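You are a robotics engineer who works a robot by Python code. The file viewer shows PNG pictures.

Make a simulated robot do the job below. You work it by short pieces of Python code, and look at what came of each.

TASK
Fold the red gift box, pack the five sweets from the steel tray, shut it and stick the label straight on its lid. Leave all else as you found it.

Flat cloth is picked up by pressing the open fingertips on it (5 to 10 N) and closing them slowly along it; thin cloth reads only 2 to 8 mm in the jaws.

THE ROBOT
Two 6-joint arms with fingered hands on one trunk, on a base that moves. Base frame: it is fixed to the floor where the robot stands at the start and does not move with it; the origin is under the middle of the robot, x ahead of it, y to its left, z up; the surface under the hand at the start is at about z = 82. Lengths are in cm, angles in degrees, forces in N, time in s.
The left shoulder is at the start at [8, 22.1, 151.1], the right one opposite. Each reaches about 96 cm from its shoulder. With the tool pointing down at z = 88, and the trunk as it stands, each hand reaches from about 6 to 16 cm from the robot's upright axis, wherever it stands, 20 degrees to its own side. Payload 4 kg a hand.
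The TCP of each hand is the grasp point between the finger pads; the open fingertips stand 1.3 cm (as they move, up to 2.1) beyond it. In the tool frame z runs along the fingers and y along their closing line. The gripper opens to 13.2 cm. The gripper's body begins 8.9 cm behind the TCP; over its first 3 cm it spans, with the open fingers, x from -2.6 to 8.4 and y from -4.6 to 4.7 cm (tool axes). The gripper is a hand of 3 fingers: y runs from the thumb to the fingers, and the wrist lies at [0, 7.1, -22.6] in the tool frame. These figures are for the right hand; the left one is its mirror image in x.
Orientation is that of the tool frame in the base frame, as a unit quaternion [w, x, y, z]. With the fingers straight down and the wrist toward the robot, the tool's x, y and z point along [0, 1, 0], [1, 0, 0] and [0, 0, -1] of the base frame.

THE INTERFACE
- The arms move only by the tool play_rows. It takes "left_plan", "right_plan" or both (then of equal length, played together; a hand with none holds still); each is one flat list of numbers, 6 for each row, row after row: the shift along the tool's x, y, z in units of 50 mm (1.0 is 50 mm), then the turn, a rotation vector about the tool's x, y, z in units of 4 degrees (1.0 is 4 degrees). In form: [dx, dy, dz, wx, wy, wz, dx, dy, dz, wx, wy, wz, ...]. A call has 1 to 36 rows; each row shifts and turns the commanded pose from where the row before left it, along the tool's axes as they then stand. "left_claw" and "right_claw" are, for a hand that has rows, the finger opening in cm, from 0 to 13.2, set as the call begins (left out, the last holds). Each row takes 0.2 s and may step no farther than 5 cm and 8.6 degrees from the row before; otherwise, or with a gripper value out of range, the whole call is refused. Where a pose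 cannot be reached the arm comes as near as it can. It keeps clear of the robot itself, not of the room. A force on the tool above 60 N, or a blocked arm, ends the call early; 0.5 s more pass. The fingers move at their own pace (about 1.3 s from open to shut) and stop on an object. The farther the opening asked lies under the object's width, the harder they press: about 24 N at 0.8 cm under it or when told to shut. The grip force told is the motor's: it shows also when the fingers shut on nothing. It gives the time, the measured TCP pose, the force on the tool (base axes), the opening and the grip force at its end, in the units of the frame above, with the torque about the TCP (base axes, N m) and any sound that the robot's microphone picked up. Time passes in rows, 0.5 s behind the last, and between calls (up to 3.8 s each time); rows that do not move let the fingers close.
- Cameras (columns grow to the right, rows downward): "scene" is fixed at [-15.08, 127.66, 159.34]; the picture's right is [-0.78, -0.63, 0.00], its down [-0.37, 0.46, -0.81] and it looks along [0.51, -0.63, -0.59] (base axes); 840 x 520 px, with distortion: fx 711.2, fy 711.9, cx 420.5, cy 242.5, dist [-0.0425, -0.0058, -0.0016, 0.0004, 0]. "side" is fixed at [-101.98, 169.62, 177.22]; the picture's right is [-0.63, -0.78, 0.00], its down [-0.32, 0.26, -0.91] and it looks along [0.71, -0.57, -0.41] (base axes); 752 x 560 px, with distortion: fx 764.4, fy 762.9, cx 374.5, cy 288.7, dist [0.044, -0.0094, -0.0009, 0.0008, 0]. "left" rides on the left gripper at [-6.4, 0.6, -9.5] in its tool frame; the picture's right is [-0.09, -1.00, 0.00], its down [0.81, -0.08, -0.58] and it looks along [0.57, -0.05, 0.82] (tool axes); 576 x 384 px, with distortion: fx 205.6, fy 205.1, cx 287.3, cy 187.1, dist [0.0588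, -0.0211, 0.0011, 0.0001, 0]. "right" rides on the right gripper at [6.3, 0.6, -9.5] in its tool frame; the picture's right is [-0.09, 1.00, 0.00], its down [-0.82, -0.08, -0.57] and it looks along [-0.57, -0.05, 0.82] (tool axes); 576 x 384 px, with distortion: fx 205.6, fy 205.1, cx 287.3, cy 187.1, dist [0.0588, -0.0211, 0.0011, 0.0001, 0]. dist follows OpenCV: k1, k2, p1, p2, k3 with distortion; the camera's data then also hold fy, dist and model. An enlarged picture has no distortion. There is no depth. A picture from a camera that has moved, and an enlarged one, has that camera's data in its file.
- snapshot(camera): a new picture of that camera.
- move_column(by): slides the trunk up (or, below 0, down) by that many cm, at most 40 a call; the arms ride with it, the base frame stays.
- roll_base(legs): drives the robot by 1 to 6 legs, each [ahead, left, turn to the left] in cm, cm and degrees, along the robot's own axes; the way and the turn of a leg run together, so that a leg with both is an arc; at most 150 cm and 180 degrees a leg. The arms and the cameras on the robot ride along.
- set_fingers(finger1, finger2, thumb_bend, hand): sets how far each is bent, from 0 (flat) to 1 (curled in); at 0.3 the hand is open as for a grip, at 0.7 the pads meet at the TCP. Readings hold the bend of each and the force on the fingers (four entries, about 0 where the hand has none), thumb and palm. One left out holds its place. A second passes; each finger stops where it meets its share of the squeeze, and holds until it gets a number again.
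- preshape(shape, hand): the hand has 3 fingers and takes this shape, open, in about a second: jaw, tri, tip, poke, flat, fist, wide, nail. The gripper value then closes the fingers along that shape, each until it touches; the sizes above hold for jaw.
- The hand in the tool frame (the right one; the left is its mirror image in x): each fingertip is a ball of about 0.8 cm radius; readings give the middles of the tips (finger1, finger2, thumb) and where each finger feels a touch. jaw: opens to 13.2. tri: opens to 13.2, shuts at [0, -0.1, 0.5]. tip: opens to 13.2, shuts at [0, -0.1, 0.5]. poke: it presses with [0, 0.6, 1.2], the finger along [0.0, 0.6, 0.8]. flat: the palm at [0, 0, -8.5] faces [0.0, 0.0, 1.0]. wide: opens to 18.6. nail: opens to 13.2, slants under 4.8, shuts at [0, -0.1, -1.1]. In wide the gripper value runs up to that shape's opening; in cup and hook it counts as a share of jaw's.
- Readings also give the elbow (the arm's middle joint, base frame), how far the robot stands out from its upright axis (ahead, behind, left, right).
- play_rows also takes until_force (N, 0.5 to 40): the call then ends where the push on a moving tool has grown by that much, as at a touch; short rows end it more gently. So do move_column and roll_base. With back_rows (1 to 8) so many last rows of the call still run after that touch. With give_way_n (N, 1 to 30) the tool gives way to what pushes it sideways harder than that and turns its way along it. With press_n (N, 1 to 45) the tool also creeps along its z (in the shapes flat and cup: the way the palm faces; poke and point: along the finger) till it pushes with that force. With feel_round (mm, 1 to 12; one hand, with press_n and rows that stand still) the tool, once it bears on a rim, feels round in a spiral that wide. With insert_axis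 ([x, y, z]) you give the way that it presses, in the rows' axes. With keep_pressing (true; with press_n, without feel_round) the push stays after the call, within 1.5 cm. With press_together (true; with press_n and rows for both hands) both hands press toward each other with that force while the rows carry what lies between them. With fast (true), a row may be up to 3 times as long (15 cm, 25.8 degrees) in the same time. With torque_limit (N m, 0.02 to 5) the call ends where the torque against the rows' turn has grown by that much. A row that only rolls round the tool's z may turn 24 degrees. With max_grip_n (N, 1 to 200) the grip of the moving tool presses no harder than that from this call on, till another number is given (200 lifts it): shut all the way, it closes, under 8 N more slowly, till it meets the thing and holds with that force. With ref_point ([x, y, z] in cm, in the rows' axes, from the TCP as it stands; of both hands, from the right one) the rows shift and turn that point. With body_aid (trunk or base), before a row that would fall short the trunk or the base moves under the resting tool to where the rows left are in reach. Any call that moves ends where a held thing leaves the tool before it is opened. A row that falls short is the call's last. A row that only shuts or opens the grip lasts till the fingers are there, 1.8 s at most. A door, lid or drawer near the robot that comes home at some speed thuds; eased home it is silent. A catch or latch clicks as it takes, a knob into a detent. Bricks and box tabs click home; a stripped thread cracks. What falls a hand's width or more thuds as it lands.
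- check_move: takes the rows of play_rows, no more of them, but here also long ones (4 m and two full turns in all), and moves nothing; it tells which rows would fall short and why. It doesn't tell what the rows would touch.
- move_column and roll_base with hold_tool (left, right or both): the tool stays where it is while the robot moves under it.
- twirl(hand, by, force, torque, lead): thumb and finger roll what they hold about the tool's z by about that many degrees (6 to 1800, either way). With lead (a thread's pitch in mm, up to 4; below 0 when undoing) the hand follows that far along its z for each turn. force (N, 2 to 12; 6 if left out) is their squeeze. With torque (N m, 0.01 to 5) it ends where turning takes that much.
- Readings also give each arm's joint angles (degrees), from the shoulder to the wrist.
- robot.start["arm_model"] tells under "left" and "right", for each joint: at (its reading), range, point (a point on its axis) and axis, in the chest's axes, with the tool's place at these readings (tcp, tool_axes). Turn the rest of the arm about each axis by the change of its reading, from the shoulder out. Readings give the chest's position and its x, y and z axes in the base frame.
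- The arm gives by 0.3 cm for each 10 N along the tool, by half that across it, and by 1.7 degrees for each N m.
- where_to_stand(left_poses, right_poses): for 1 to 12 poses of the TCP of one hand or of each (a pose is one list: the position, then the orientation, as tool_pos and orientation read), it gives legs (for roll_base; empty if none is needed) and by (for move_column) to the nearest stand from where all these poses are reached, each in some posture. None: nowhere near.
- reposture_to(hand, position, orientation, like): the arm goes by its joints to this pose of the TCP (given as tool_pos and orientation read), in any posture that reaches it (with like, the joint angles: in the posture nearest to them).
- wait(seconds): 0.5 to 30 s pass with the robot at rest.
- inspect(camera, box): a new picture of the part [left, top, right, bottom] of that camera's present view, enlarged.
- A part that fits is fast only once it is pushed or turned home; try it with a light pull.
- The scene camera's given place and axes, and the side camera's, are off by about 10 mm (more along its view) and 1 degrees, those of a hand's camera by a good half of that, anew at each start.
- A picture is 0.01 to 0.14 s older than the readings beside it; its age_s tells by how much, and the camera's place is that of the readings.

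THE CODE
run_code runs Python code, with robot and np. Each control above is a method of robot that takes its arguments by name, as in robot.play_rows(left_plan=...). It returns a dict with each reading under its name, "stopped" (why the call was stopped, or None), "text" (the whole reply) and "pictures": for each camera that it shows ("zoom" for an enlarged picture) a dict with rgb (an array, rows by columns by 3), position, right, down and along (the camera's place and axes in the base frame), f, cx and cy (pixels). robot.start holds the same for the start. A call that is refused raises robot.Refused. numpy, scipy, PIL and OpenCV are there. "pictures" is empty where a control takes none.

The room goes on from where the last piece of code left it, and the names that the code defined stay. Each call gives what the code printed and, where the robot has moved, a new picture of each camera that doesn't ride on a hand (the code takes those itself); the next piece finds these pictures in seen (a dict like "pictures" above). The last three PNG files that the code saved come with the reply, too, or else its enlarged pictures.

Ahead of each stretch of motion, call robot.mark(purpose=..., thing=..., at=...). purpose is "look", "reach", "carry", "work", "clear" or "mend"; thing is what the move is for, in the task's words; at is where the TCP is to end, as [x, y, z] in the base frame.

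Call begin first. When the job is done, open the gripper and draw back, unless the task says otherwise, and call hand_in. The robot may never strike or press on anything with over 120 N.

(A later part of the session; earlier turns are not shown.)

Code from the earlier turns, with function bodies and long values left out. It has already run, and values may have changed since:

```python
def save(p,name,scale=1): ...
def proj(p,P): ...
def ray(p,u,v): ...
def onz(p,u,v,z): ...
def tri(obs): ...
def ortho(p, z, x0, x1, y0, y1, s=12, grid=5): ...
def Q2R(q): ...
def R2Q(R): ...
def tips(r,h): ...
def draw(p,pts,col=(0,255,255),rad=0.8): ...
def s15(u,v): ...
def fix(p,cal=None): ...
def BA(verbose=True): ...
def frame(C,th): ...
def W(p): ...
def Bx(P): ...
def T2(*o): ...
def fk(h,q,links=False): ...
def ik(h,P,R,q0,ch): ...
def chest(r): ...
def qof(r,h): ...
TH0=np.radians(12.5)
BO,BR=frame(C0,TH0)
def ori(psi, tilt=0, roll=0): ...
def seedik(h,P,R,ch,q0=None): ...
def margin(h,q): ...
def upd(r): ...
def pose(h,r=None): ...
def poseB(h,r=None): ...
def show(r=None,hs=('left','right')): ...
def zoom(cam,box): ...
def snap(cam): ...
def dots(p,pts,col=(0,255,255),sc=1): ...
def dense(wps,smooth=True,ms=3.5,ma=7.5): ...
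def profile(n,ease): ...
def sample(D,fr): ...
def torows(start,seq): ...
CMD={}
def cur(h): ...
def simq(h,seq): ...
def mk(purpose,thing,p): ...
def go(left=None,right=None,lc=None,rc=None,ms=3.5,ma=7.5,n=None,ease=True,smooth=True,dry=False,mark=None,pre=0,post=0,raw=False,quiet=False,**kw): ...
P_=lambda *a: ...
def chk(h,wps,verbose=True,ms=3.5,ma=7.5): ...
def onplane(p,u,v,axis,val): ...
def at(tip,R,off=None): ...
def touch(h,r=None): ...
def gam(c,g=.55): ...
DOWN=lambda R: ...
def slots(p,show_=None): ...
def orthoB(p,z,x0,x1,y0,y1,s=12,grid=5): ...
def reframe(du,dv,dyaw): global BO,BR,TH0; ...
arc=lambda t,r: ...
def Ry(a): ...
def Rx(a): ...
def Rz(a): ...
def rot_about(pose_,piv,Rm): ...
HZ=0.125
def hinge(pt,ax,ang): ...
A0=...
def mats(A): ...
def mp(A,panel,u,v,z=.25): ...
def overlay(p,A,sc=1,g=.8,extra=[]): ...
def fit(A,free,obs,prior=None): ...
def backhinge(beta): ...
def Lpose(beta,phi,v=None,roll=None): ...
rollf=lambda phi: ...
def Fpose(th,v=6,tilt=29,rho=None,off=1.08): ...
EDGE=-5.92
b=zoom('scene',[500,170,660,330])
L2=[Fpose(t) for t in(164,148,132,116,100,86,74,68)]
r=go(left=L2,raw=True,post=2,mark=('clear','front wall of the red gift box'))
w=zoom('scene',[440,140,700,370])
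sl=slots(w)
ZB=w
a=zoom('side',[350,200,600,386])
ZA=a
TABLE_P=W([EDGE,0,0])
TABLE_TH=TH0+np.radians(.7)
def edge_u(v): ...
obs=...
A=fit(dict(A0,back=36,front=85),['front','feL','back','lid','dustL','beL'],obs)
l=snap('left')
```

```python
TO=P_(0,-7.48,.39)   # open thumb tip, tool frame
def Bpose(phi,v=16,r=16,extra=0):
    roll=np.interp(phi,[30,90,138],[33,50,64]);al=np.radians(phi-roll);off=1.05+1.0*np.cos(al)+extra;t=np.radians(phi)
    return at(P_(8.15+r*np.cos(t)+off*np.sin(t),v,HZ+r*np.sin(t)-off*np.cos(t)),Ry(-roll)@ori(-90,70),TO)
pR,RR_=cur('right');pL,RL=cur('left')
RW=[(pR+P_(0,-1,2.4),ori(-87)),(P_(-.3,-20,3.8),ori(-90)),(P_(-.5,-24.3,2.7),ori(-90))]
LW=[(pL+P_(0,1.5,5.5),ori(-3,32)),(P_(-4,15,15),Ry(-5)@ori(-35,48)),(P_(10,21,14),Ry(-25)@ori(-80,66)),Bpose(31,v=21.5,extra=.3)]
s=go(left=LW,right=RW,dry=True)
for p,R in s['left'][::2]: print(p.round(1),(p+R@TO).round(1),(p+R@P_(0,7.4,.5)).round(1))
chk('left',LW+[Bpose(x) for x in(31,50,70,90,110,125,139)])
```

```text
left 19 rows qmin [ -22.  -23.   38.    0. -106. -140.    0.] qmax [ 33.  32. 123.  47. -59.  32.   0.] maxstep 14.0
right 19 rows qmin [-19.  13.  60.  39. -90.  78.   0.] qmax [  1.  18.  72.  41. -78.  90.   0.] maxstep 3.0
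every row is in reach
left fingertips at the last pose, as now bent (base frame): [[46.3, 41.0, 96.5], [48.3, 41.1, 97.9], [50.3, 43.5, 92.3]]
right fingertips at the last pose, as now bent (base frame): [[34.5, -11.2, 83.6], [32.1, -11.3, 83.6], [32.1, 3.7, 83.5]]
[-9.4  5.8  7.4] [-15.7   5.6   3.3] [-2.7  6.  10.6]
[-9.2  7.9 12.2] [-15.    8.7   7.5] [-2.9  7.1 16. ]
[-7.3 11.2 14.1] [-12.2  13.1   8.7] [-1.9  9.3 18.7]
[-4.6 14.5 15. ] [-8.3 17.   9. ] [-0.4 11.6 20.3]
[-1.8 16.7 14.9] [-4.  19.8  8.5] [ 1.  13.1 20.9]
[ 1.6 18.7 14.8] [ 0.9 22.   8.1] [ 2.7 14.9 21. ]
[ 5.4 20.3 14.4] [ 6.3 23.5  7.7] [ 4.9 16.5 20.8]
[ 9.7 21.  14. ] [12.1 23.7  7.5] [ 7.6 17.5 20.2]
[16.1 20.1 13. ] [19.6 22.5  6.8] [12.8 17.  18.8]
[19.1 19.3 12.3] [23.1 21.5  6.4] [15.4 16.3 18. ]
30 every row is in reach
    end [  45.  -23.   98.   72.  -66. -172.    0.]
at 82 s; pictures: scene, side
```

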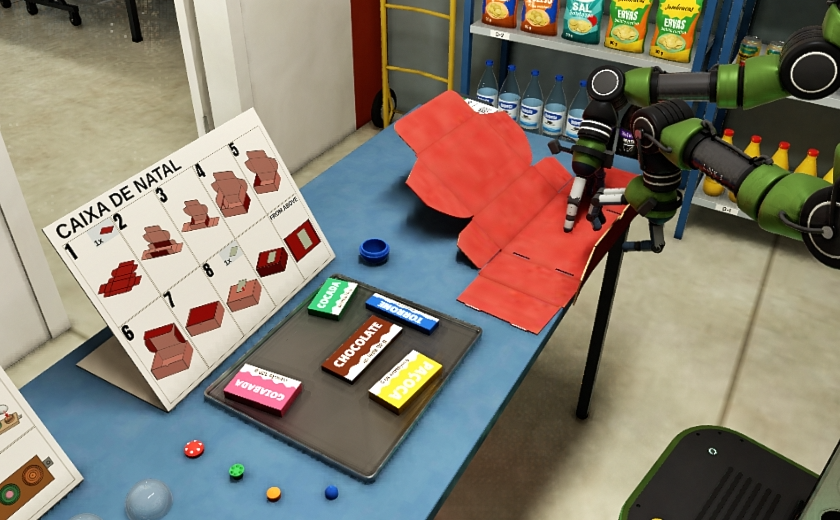

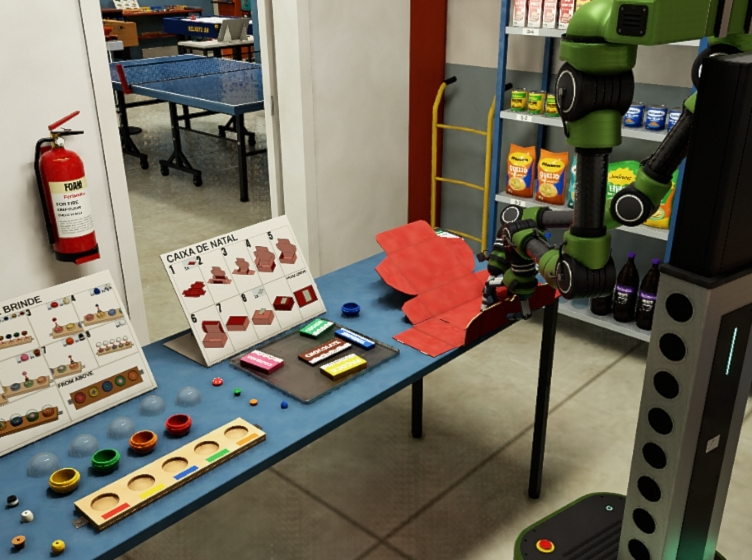

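```python
def Bpose(phi,v=16,r=16,extra=0,psi=-90,tl=70,rollend=64):
    roll=np.interp(phi,[30,90,138],[33,50,rollend]);al=np.radians(phi-roll);off=1.05+1.0*np.cos(al)+extra;t=np.radians(phi)
    f=np.clip((phi-30)/100,0,1)
    return at(P_(8.15+r*np.cos(t)+off*np.sin(t),v,HZ+r*np.sin(t)-off*np.cos(t)),Ry(-roll)@ori(-90+f*(psi+90),70+f*(tl-70)),TO)
q0=None
for psi,tl,re in[(-90,70,64),(-90,60,64),(-90,85,64),(-90,100,64),(-75,70,64),(-105,70,64),(-75,85,66),(-60,85,66)]:
    seq=s['left']+[Bpose(x,psi=psi,tl=tl,rollend=re) for x in np.arange(31,140,4)]
    q=simq('left',seq)[-1];p,R=seq[-1]
    n=P_(np.sin(np.radians(139)),0,-np.cos(np.radians(139)))
    f=[p+R@P_(x,7.4,.5) for x in(-1.2,1.2)]
    print(psi,tl,re,q.round(),'finger',f[1].round(1),[round(float(-(g-P_(8.15,0,HZ))@n),1) for g in f],'cam',(p+R@P_(-6.4,.6,-9.5)).round(1))
```

```text
-90 70 64 [  45.  -23.   98.   72.  -66. -172.    0.] finger [-15.1  10.8  18.8] [3.5, 1.1] cam [-15.7  22.5  10.7]
-90 60 64 [  38.  -29.  104.   70.  -50. -170.    0.] finger [-14.1   8.5  18.3] [3.2, 0.9] cam [-16.6  20.5  11.1]
-90 85 64 [  47.  -12.   86.   73.  -83. -175.    0.] finger [-15.9  14.6  19.2] [3.7, 1.4] cam [-13.9  25.1   9.8]
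-90 100 64 [  46.   -0.   69.   74.  -95. -180.    0.] finger [-15.7  18.5  19.1] [3.6, 1.3] cam [-11.5  27.1   8.6]
-75 70 64 [  47.  -23.   91.   83.  -65. -171.    0.] finger [-14.5  11.3  20. ] [2.1, -0.1] cam [-16.4  20.7   9.3]
-105 70 64 [  41.  -23.  105.   61.  -66. -174.    0.] finger [-15.7  10.7  17.6] [4.7, 2.5] cam [-14.9  24.   12.4]
-75 85 66 [  50.  -11.   75.   86.  -82. -178.    0.] finger [-16.   15.   19.1] [3.7, 1.5] cam [-14.7  23.2   7.4]
-60 85 66 [  49.  -10.   64.   98.  -82. -179.    0.] finger [-15.9  15.4  19.3] [3.3, 1.3] cam [-15.3  20.7   6. ]
at 82 s; pictures: none, as the robot has not moved
```

```python
BP=lambda phi,**k: Bpose(phi,psi=-108,tl=76,rollend=59,**k)
LW=[(pL+P_(0,1.5,6),ori(-3,32)),(P_(-4,15,16.3),Ry(-5)@ori(-35,48)),(P_(10,21,14.3),Ry(-25)@ori(-80,66)),BP(31,v=21.5,extra=.3)]
chk('left',LW+[BP(x) for x in(31,50,70,90,110,125,139)])
r=go(left=LW,right=RW,lc=13.2,rc=7.5,mark=('reach','back wall of the red gift box','left'));CMD.pop('right',None)
p,R=cur('right');r=go(right=[(p+P_(0,0,-.4),R)]*4,raw=True,press_n=16,mark=('work','red gift box (hold it down)'));print(touch('right'))
A=dict(A,back=35,lid=-1,dustL=0);l=snap('left');save(overlay(l,A,2),'c.png')
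w=zoom('scene',[440,140,700,370]);print(slots(w).round(2))
```

```text
30 every row is in reach
    end [  40.  -17.  104.   55.  -76. -168.    0.]
t 87.3 stopped None | chest z 151.04 | []
  left [19.09 19.42 12.5 ] z [ 0.19 -0.94 -0.29] y [-0.52 -0.34  0.78] F [ 0.5 -0.9 -0.2] open 13.09 ff [0.1, 0.0, 0.1, 0.0, 0.0, 0.1] q [28, 29, 44, 46, -62, -138]
     tips [[14.31, 16.48, 17.51], [16.4, 16.4, 18.79], [23.04, 21.63, 6.51]]
  right [ -0.52 -24.4    2.15] z [-0.01 -0.01 -1.  ] y [ 0.01 -1.    0.01] F [ 0.5  0.5 -0.6] open 7.61 ff [0.0, 0.0, 0.0, 0.0, 0.0, 0.0] q [2, 13, 69, 39, -90, 77]
     tips [[0.67, -29.0, 1.58], [-1.64, -28.98, 1.68], [-0.57, -19.68, 1.66]]
t 88.5 stopped None | chest z 151.06 | []
  right [ -0.31 -24.46   1.61] z [-0.  0. -1.] y [ 0.01 -1.   -0.  ] F [-4.6 -1.7 17.2] open 7.44 ff [2.4, 1.4, 0.0, 0.1, 13.5, 0.1] q [2, 14, 66, 39, -90, 76]
     tips [[0.93, -29.09, 1.14], [-1.43, -29.04, 1.06], [-0.37, -19.74, 1.2]]
[([0.89, -28.92, 0.28], [-0.04, 0.17, -0.86]), ([-1.38, -28.87, 0.35], [0.05, 0.17, -0.71]), ([-0.25, -19.3, 0.35], [0.12, 0.44, -0.85])]
[[  4.36  11.92]
 [ -4.28  11.92]
 [ -4.28 -12.01]]
at 89 s; pictures: scene, side, c.png
```

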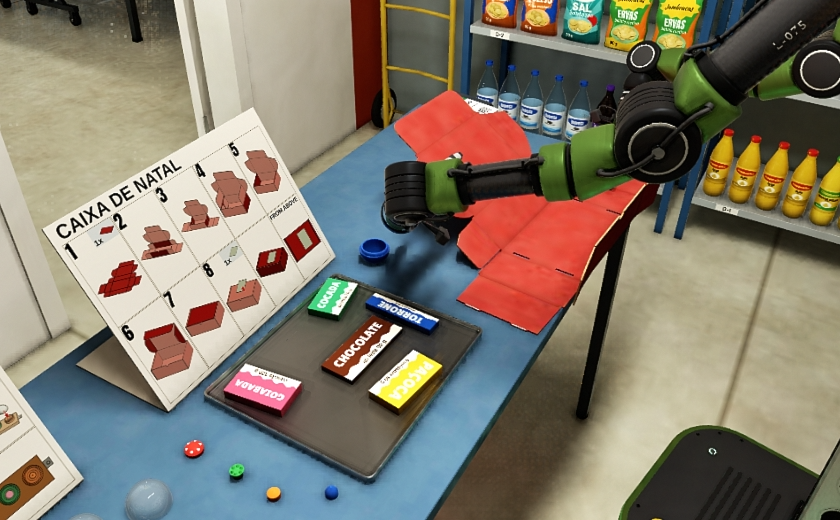

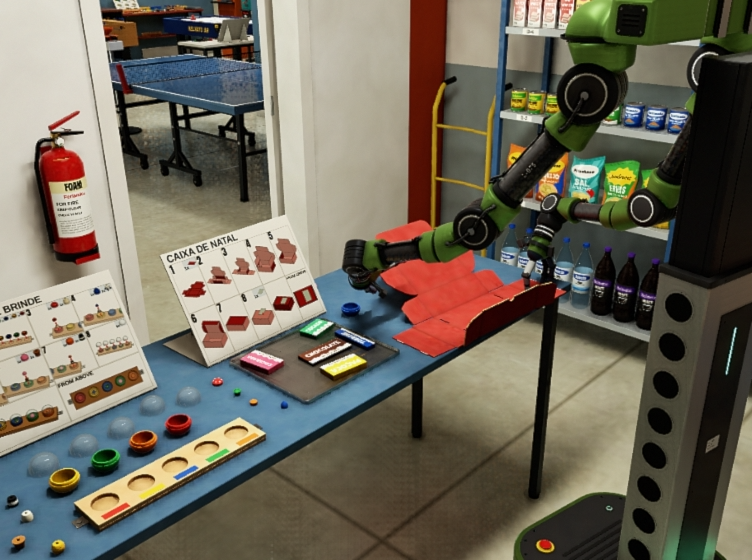

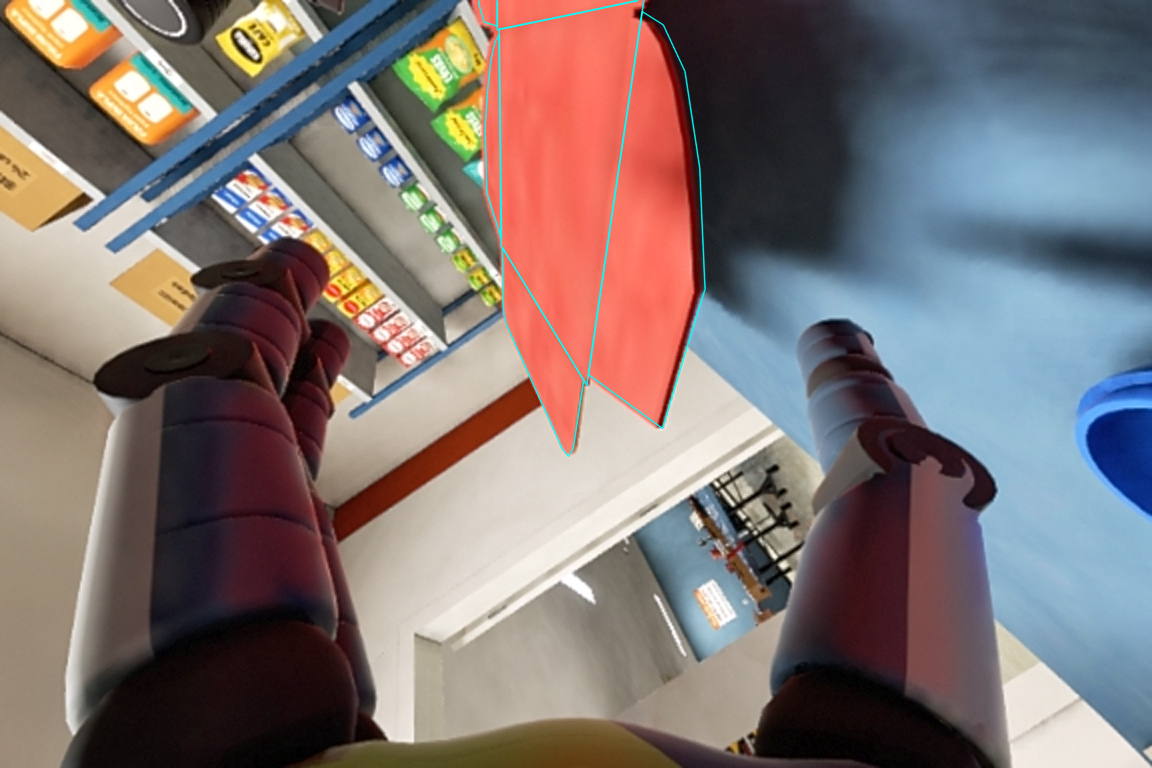

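```python
L2=[BP(31,v=20,extra=.3),BP(31.5,v=17.5,extra=.3),BP(34,v=16.1,extra=.1)]+[BP(x) for x in(41,50,60,70,80,90,100,109,117,124,129,132,133)]
r=go(left=L2,raw=True,post=2,mark=('work','back wall of the red gift box'))
print(touch('left'),np.array(r['left_mean force'])@BR)
A=dict(A,back=130,lid=2,dustL=3);a=zoom('side',[370,170,620,356]);save(overlay(a,A,1.4),'a.png');ZA=a
b=zoom('scene',[440,100,720,350]);save(overlay(b,A,1.4),'b.png');ZB=b
```

```text
t 93.2 stopped None | chest z 150.98 | []
  left [-8.41 14.7  16.49] z [ 0.05 -0.92 -0.38] y [-0.86 -0.23  0.45] F [0.1 0.3 0.9] open 13.15 ff [0.0, 0.0, 0.0, 0.1, 1.1, 0.1] q [38, -16, 106, 54, -76, -164]
     tips [[-15.4, 12.96, 18.66], [-14.12, 12.13, 20.58], [-1.92, 16.08, 12.98]]
[None, None, ([-2.51, 15.94, 12.36], [-0.58, -0.14, -0.62])] [0.64989431 0.38332412 0.56      ]
at 93 s; pictures: scene, side, a.png, b.png
```

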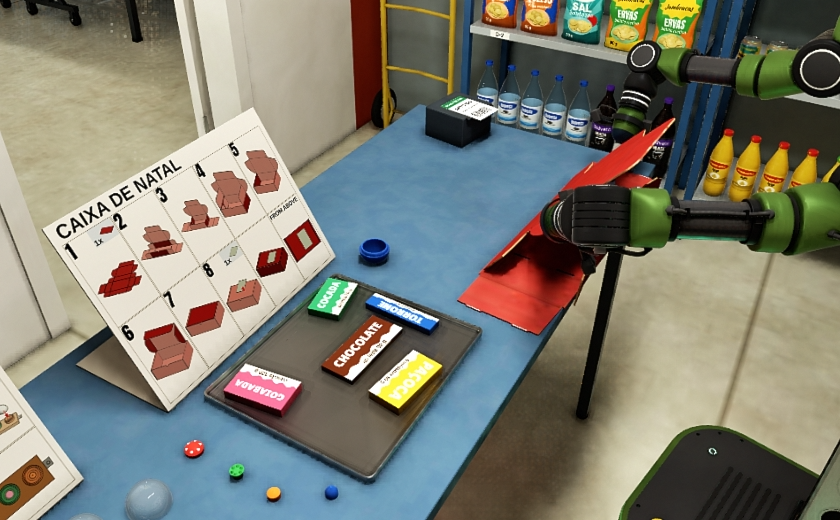

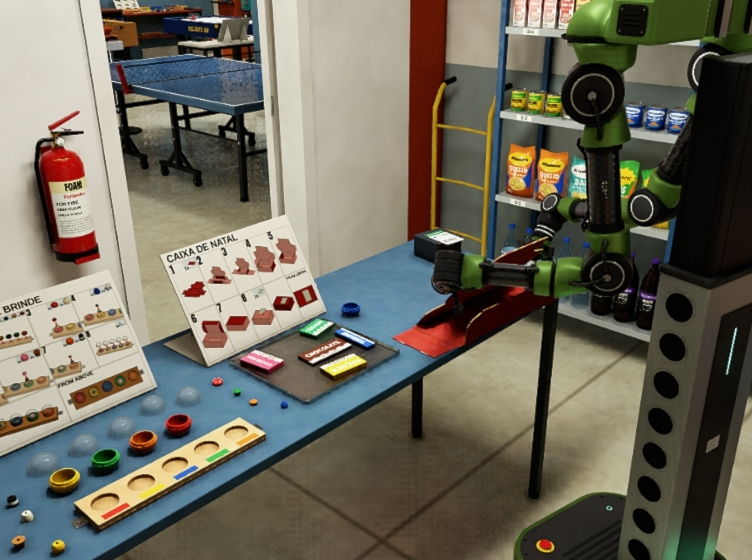

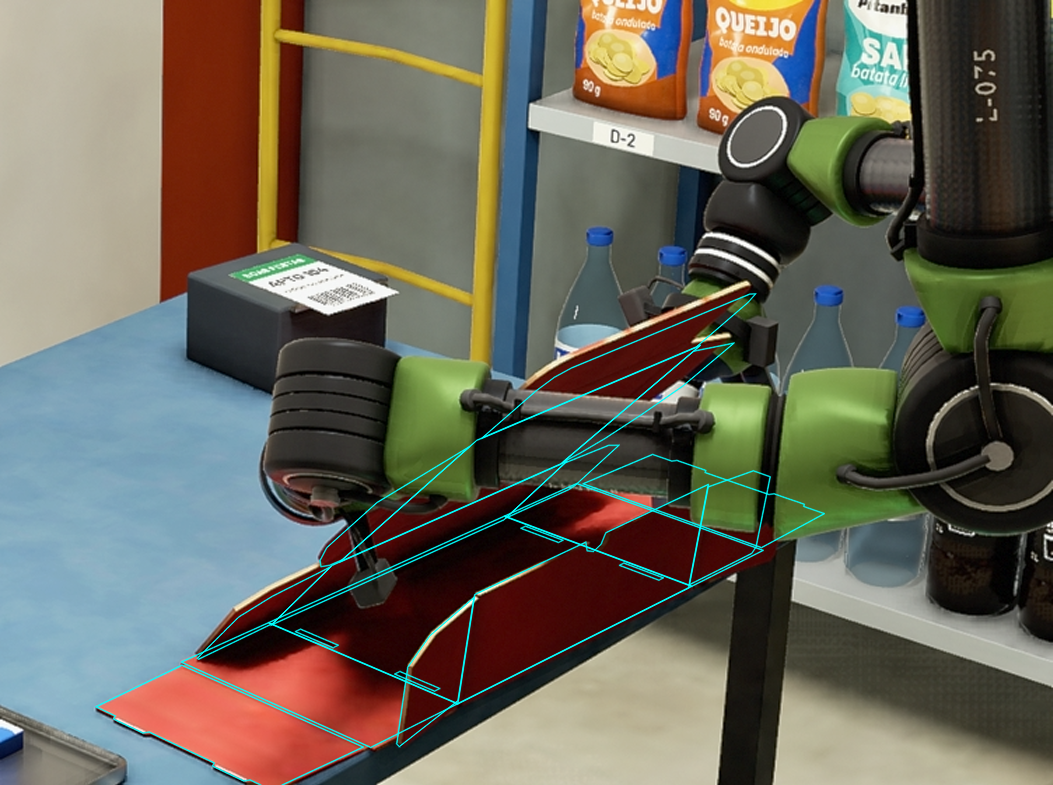

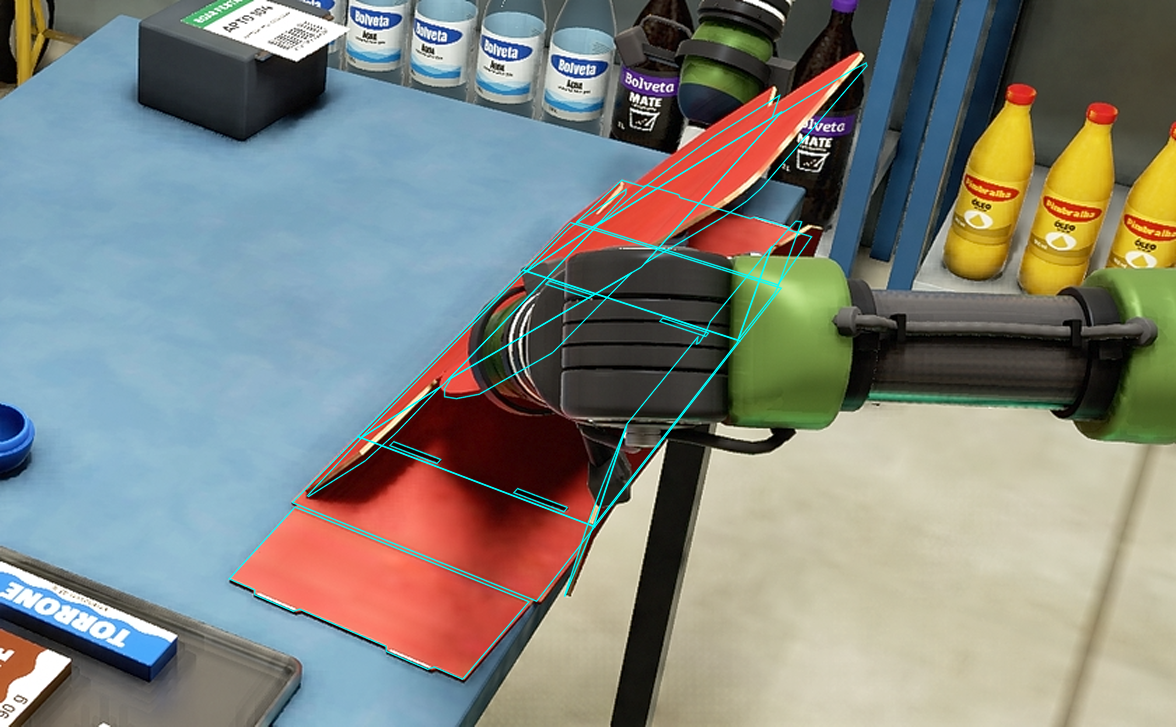

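```python
L2=[BP(x) for x in(135,137.5,139.5,141)]
r=go(left=L2,raw=True,post=2,mark=('work','back wall of the red gift box'))
print(touch('left'),np.array(r['left_mean force'])@BR)
A=dict(A,back=136,lid=2,dustL=3);a=zoom('side',[370,170,620,356]);save(overlay(a,A,1.4),'a.png');ZA=a
if r['left_finger forces'][4]<4:
  for t in(2,4,8):
    r=upd(robot.wait(seconds=t));print(r['time_s'],r['left_finger forces'],(np.array(r['left_mean force'])@BR).round(2))
```

```text
t 94.9 stopped None | chest z 150.98 | []
  left [-10.16  14.73  14.73] z [ 0.06 -0.92 -0.38] y [-0.87 -0.23  0.43] F [1.1 0.6 1. ] open 13.15 ff [0.0, 0.1, 0.1, 0.0, 1.4, 0.0] q [40, -18, 104, 55, -76, -169]
     tips [[-17.19, 12.99, 16.76], [-15.95, 12.17, 18.71], [-3.61, 16.12, 11.35]]
[None, None, ([-4.05, 15.98, 10.71], [-0.45, -0.15, -0.63])] [0.71517597 0.58908686 1.65      ]
96.9 [0.1, 0.0, 0.0, 0.0, 1.2, 0.0] [0.97 0.37 0.87]
100.9 [0.0, 0.1, 0.0, 0.0, 1.0, 0.0] [0.91 0.5  0.68]
108.9 [0.0, 0.0, 0.1, 0.1, 1.1, 0.0] [0.76 0.15 0.65]
at 109 s; pictures: scene, side, a.png
```

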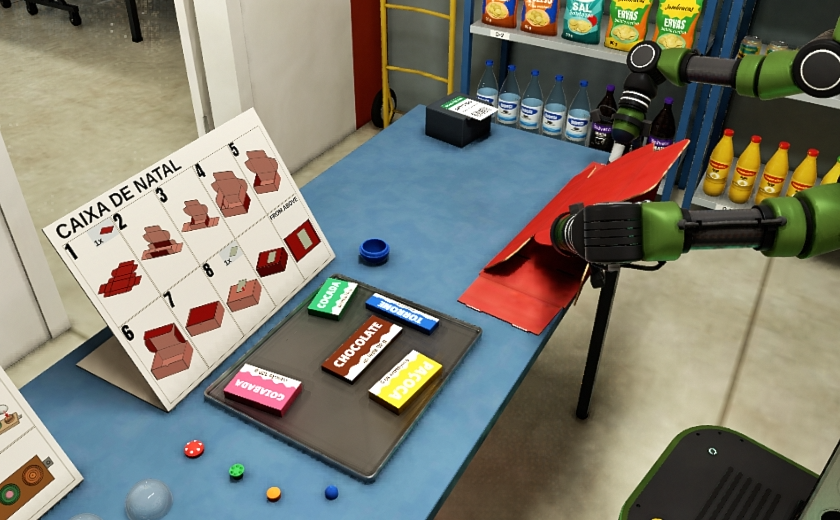

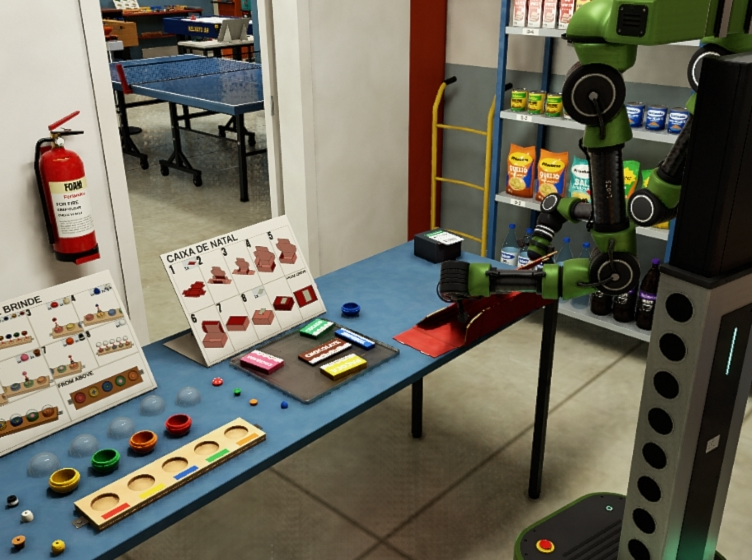

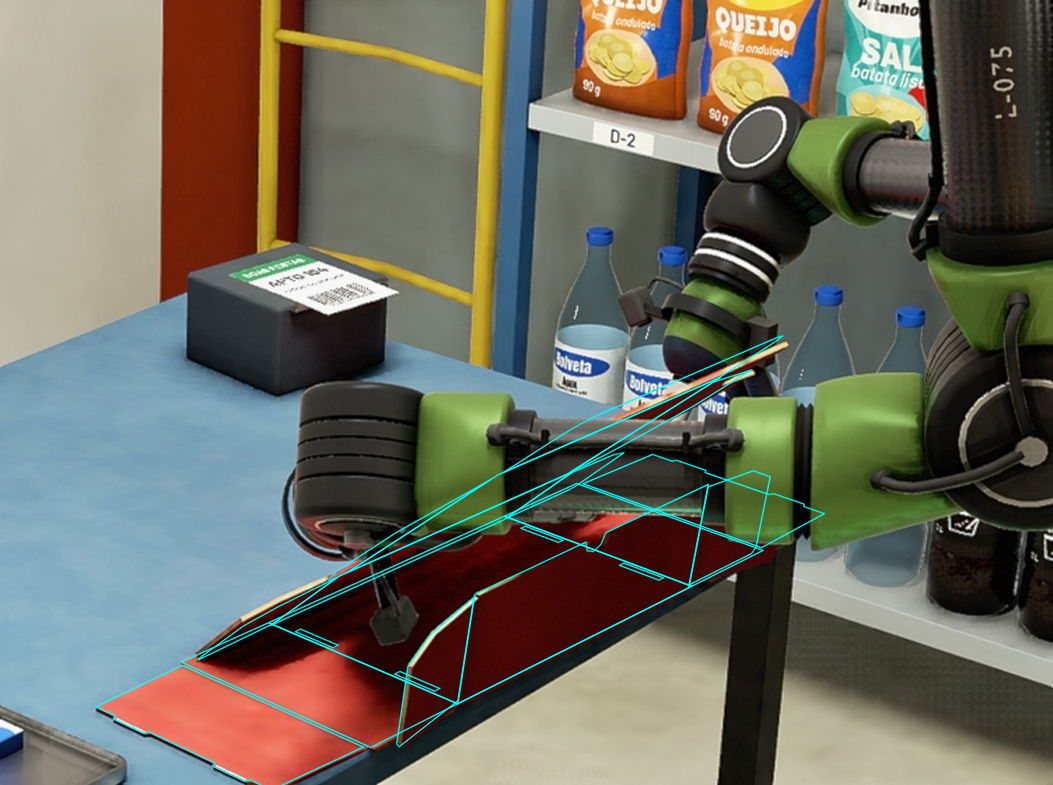

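```python
L2=[BP(x) for x in(137,129,120,110,100,91,83,76,70,66,64)]
r=go(left=L2,raw=True,post=2,mark=('clear','back wall of the red gift box'))
print(touch('left'),np.array(r['left_mean force'])@BR)
A=dict(A,back=72,lid=1,dustL=1);a=zoom('side',[350,160,600,346]);save(overlay(a,A,1.4),'a.png');ZA=a
b=zoom('scene',[420,70,700,350]);save(overlay(b,A,1.4),'b.png');ZB=b
```

```text
t 111.8 stopped None | chest z 151.14 | []
  left [11.71 14.12 18.9 ] z [ 0.13 -0.95 -0.3 ] y [-0.67 -0.31  0.68] F [ 0.1 -0.6  0.1] open 13.16 ff [0.1, 0.0, 0.1, 0.1, 0.1, 0.0] q [25, 11, 81, 44, -71, -133]
     tips [[5.91, 11.57, 22.96], [7.75, 11.23, 24.55], [16.78, 16.05, 13.71]]
None [-0.09324779  0.36783808 -0.26      ]
at 112 s; pictures: scene, side, a.png, b.png
```

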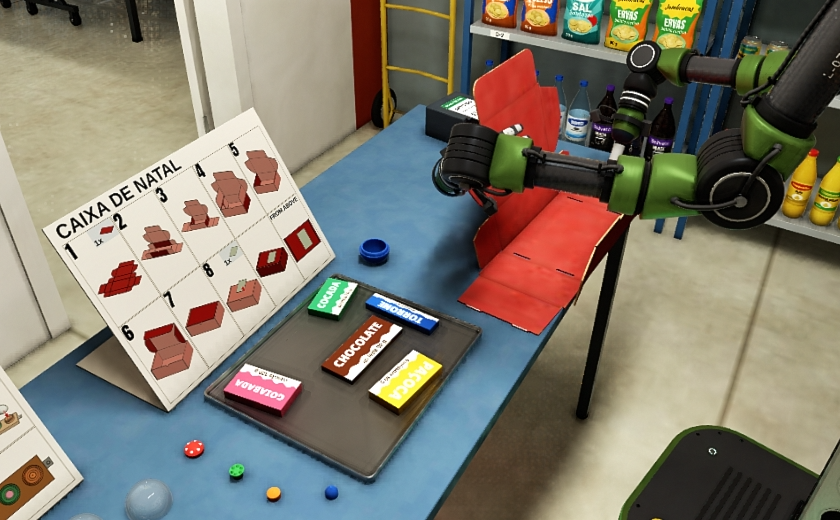

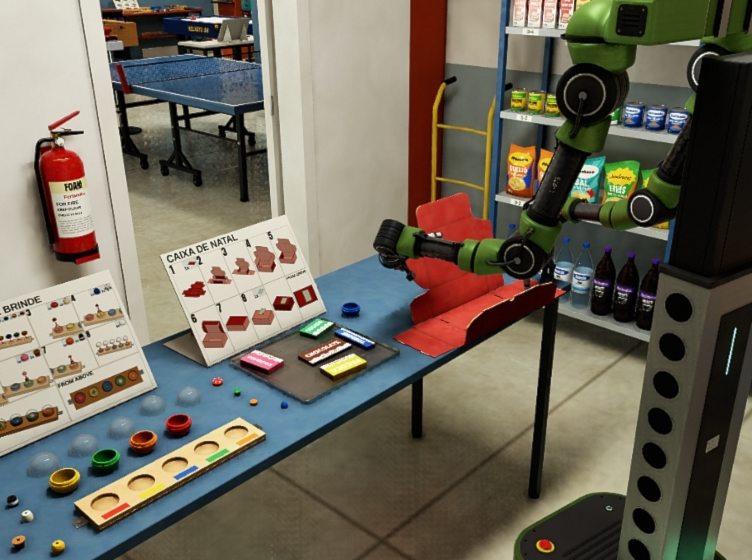

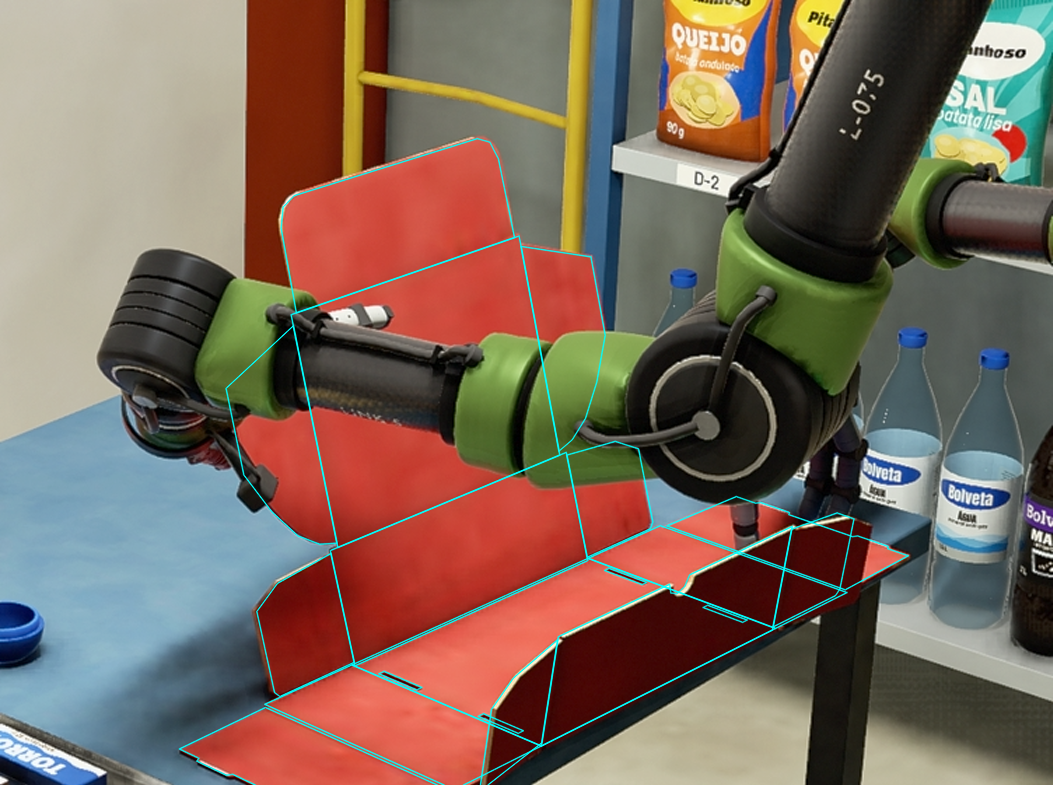

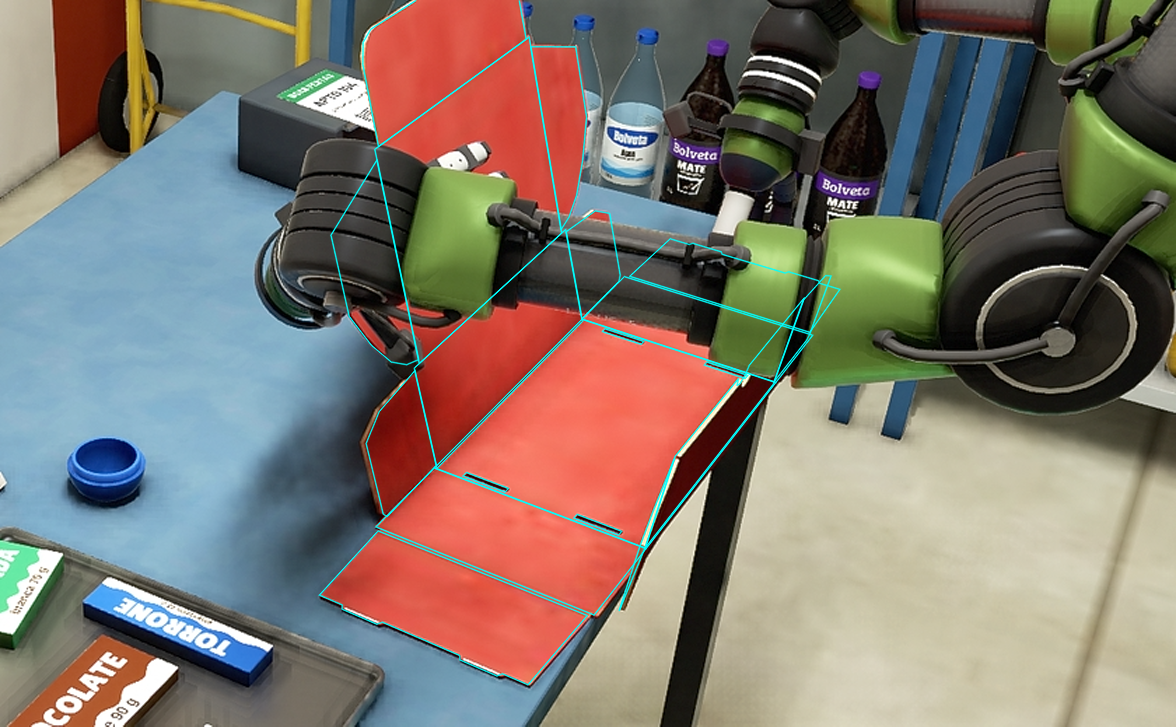

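```python
A=dict(A,back=72,lid=1,dustL=1)
def ear_tip(name,ang,wall=None,h=2.5,r=5.9,off=1.1):
    s=1 if name[2]=='L' else -1;f=-1 if name[0]=='f' else 1
    B=dict(A);B[name]=ang
    if wall is not None:B['front' if f<0 else 'back']=wall
    return mp(B,name,f*(8.15+h),s*(12.33+r),HZ-off)
def seq_show(seq,off=TO):
    for p,R in seq: print((p+R@off).round(1),'fing',(p+R@P_(0,7.4,.5)).round(1),'cam',(p+R@P_(-6.4,.6,-9.5)).round(1))
Rb=lambda ro,tl,ps=-92: Ry(-ro)@ori(ps,tl)
app=[at((15,17.5,8),Rb(40,72),TO),at(ear_tip('beL',0,off=2.9,h=3.2),Rb(37,70),TO)]
fold=[at(ear_tip('beL',a,w,off=o,r=rr),Rb(ro,tl),TO) for a,w,o,rr,ro,tl in[(8,75,1.9,5.9,35,70),(25,80,1.5,5.9,32,68),(45,80,1.2,5.8,28,66),(65,77,1.1,5.7,25,64),(85,73,1.1,5.6,22,62),(105,70,1.1,5.6,20,60),(122,68,1.1,5.6,19,60),(135,66,1.1,5.6,18,60),(141,66,1.1,5.6,18,60),(142,66,1.1,5.6,18,60)]]
back=[at(ear_tip('beL',a,w,r=5.6),Rb(18,60),TO) for a,w in[(132,67),(112,69),(90,72),(70,72)]]
st=cur('left');D=dense([st]+app,ms=2.8);s1=sample(D,[.1,.3,.52,.72,.89,1])
seq=s1+fold+back;seq_show(seq);go(left=seq,raw=True,dry=True);
```

```text
[16.6 16.4 12.5] fing [ 6.8 11.7 22.7] cam [ 5.2 23.9 16.6]
[15.8 17.1 10.1] fing [ 6.4 12.4 20.6] cam [ 4.3 24.4 14.3]
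[14.8 17.6  7.5] fing [ 5.7 12.8 18.3] cam [ 3.2 24.7 11.9]
[13.7 17.9  5.3] fing [ 4.8 13.  16.2] cam [ 2.1 24.9  9.9]
[12.6 18.2  3.4] fing [ 4.  13.1 14.4] cam [ 1.1 25.   8.3]
[11.9 18.2  2.3] fing [ 3.4 13.  13.3] cam [ 0.4 25.   7.3]
[ 9.8 18.4  2.3] fing [ 1.7 13.2 13.6] cam [-1.5 25.2  7.7]
[ 7.5 18.3  2.8] fing [ 0.  12.6 14.3] cam [-3.7 24.7  9. ]
[ 5.4 17.3  3.2] fing [-1.2 11.1 15. ] cam [-5.4 23.2 10.3]
[ 4.1 15.7  3.6] fing [-1.7  9.1 15.6] cam [-6.4 21.3 11.5]
[ 3.6 13.9  4.1] fing [-1.5  6.8 16.2] cam [-6.5 19.1 12.7]
[ 3.7 11.9  4.4] fing [-1.   4.4 16.4] cam [-6.3 16.7 13.5]
[ 4.1 10.3  4.4] fing [-0.3  2.8 16.5] cam [-5.6 15.  13.7]
[4.8 9.1 4.3] fing [ 0.6  1.6 16.5] cam [-4.8 13.9 13.8]
[5.2 8.7 4.2] fing [ 1.   1.1 16.3] cam [-4.5 13.4 13.6]
[5.2 8.6 4.2] fing [ 1.   1.1 16.3] cam [-4.4 13.3 13.6]
[4.6 9.4 4.3] fing [ 0.4  1.9 16.5] cam [-5.  14.1 13.8]
[ 3.8 11.3  4.5] fing [-0.4  3.7 16.6] cam [-5.8 16.  13.9]
[ 3.6 13.4  4.2] fing [-0.6  5.9 16.4] cam [-6.  18.2 13.7]
[ 4.3 15.3  4. ] fing [ 0.1  7.7 16.1] cam [-5.3 20.  13.4]
left 20 rows qmin [  10.   -4.   65.   21.  -77. -142.    0.] qmax [  30.   11.   92.   48.  -61. -100.    0.] maxstep 8.0
every row is in reach
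left fingertips at the last pose, as now bent (base frame): [[29.8, 28.3, 97.9], [32.0, 28.3, 98.6], [34.6, 36.1, 86.1]]
at 112 s; pictures: scene, side
```

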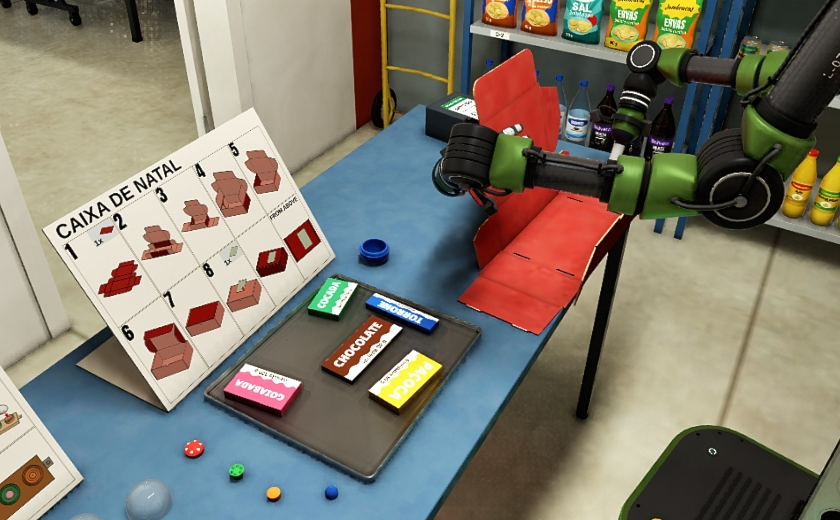

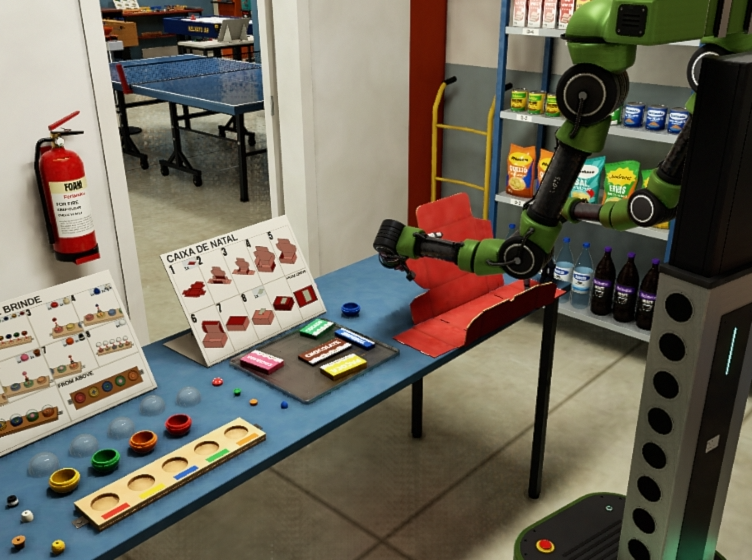

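```python
seq=s1+fold+[fold[-1]]*3+back
r=go(left=seq,raw=True,post=1,mark=('work','left back ear of the red gift box'))
print(touch('left'))
A=dict(A,beL=80);a=zoom('side',[350,200,600,386]);save(overlay(a,A,1.4),'a.png');ZA=a
l=snap('left');save(overlay(l,A,2),'c.png')
b=zoom('scene',[440,140,700,370]);save(overlay(b,A,1.4),'b.png');ZB=b
```

```text
t 117.0 stopped None | chest z 151.14 | []
  left [ 2.03 11.68 10.55] z [ 0.13 -0.87 -0.48] y [-0.29 -0.5   0.82] F [ 0.8  0.3 -0.7] open 13.12 ff [0.1, 0.1, 0.1, 0.0, 0.0, 0.1] q [20, -1, 90, 24, -77, -110]
     tips [[-1.21, 7.66, 16.03], [1.15, 7.52, 16.7], [4.22, 15.09, 4.23]]
None
at 117 s; pictures: scene, side, a.png, c.png, b.png
```

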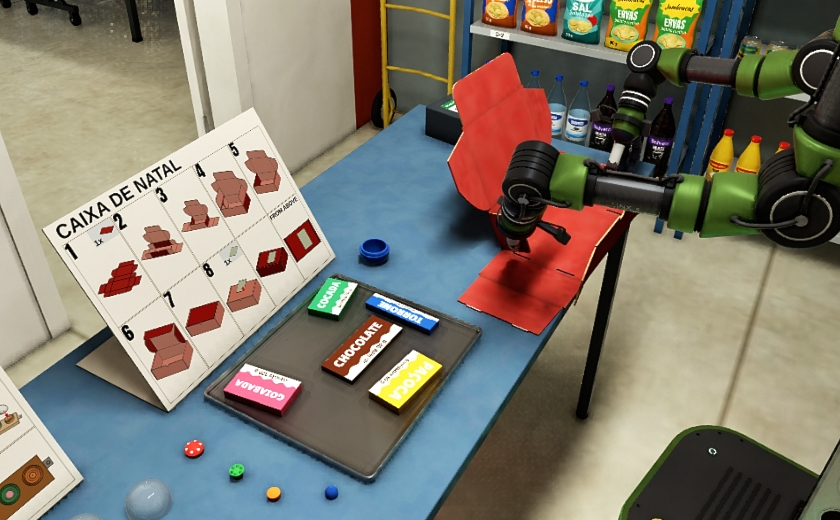

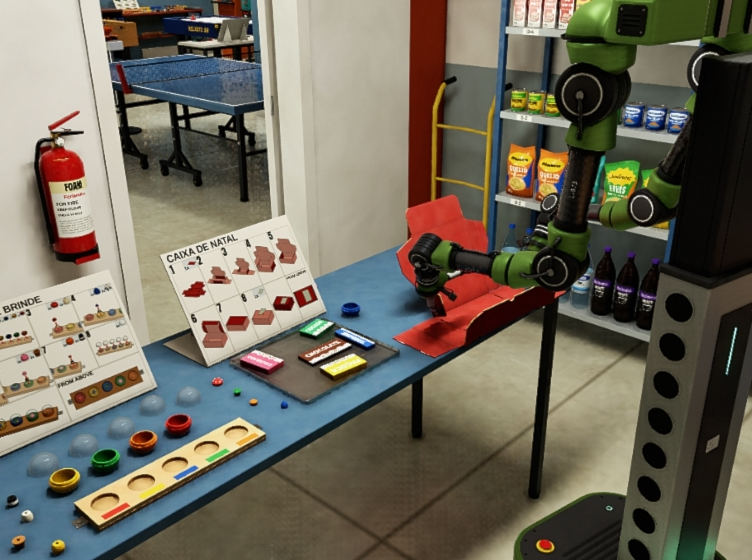

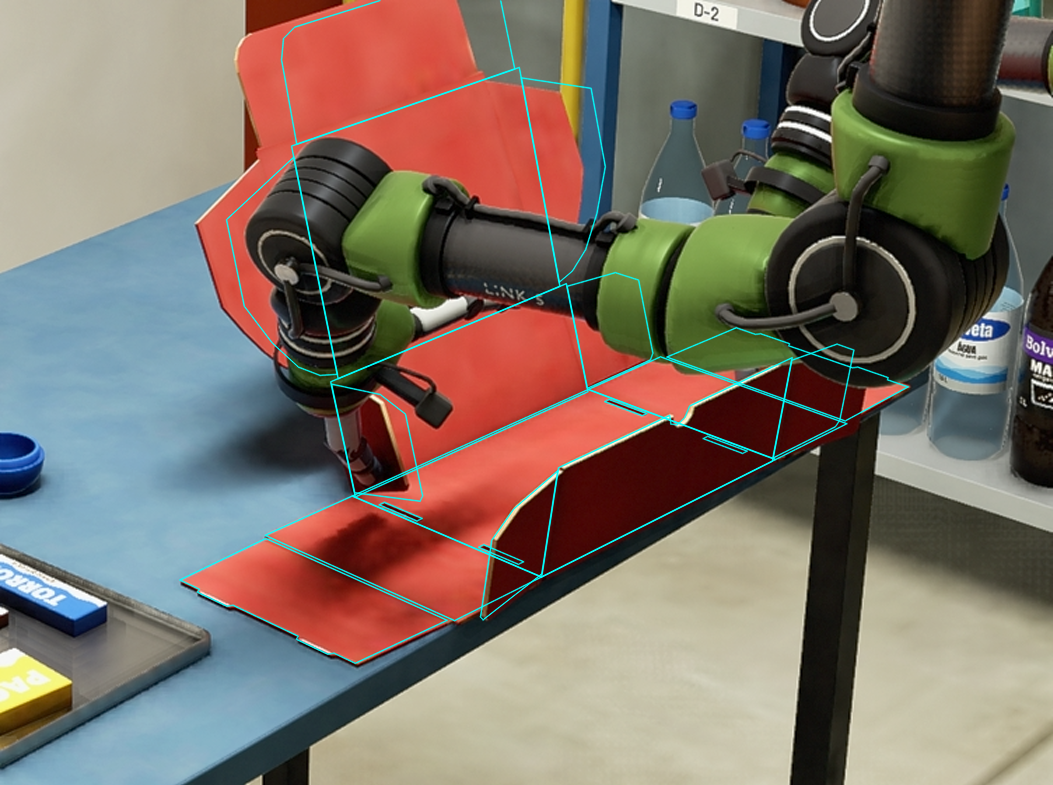

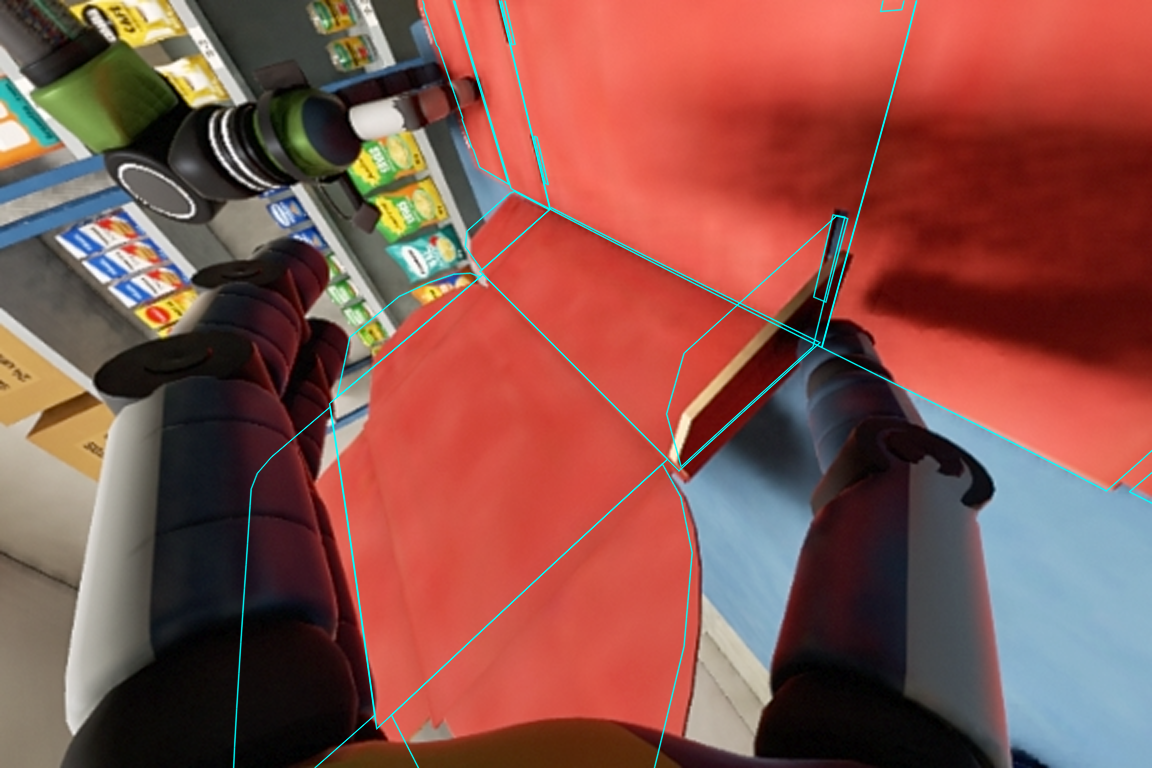

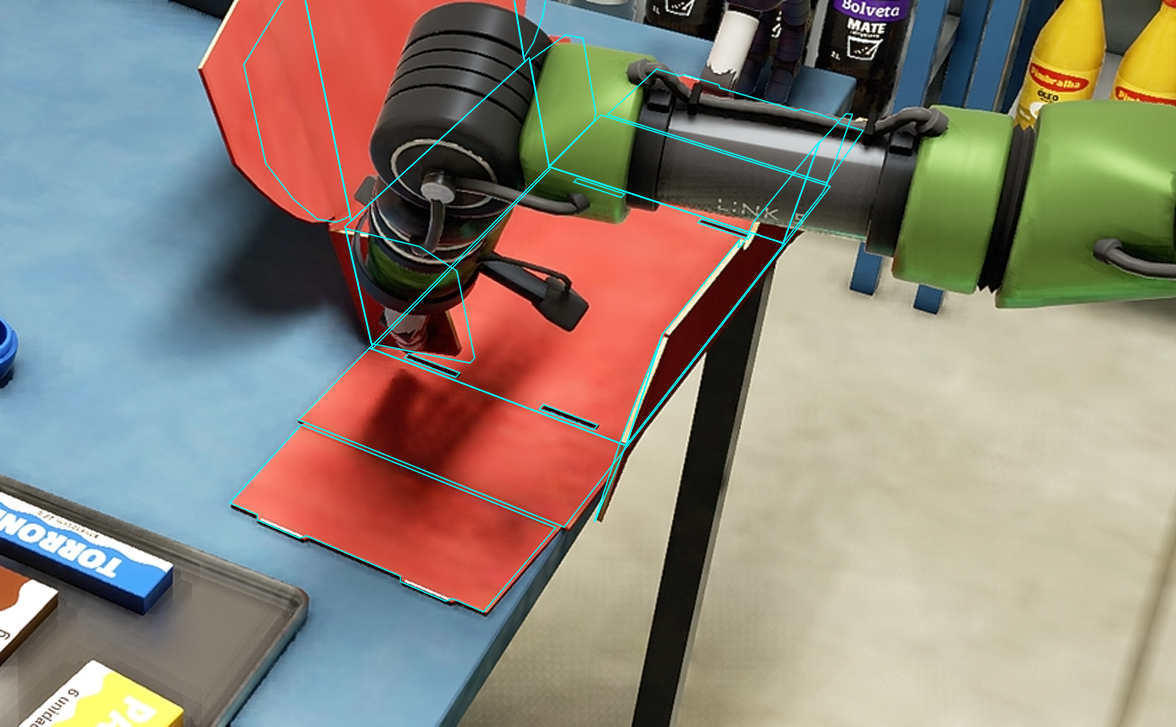

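```python
obs=[(ZA,1.4,195,225,'dustL',29,18.7),(ZB,1.4,199,68,'dustL',29,18.7),(ZA,1.4,560,92,'dustR',29,-18.7),(ZB,1.4,331,222,'lid',16.35,11.6),
(ZA,1.4,407,487,'beL',8.8,20.05),(ZA,1.4,381,405,'beL',14.35,20.05),(ZB,1.4,459,348,'beL',8.8,20.05),(l,2,682,418,'beL',14.35,20.05),(l,2,672,458,'beL',15.55,17.7)]
A=fit(A,['back','lid','beL'],obs)
save(overlay(l,A,2),'c.png')
r=upd(robot.wait(seconds=3));l2=snap('left');save(overlay(l2,A,2),'d.png')
```

```text
{'back': 63.77, 'lid': 1.36, 'beL': 74.11} res mm [1.2 0.6 0.7 2.3 2.2 1.7 0.2 2.  1.2]
at 120 s; pictures: scene, side, c.png, d.png
```

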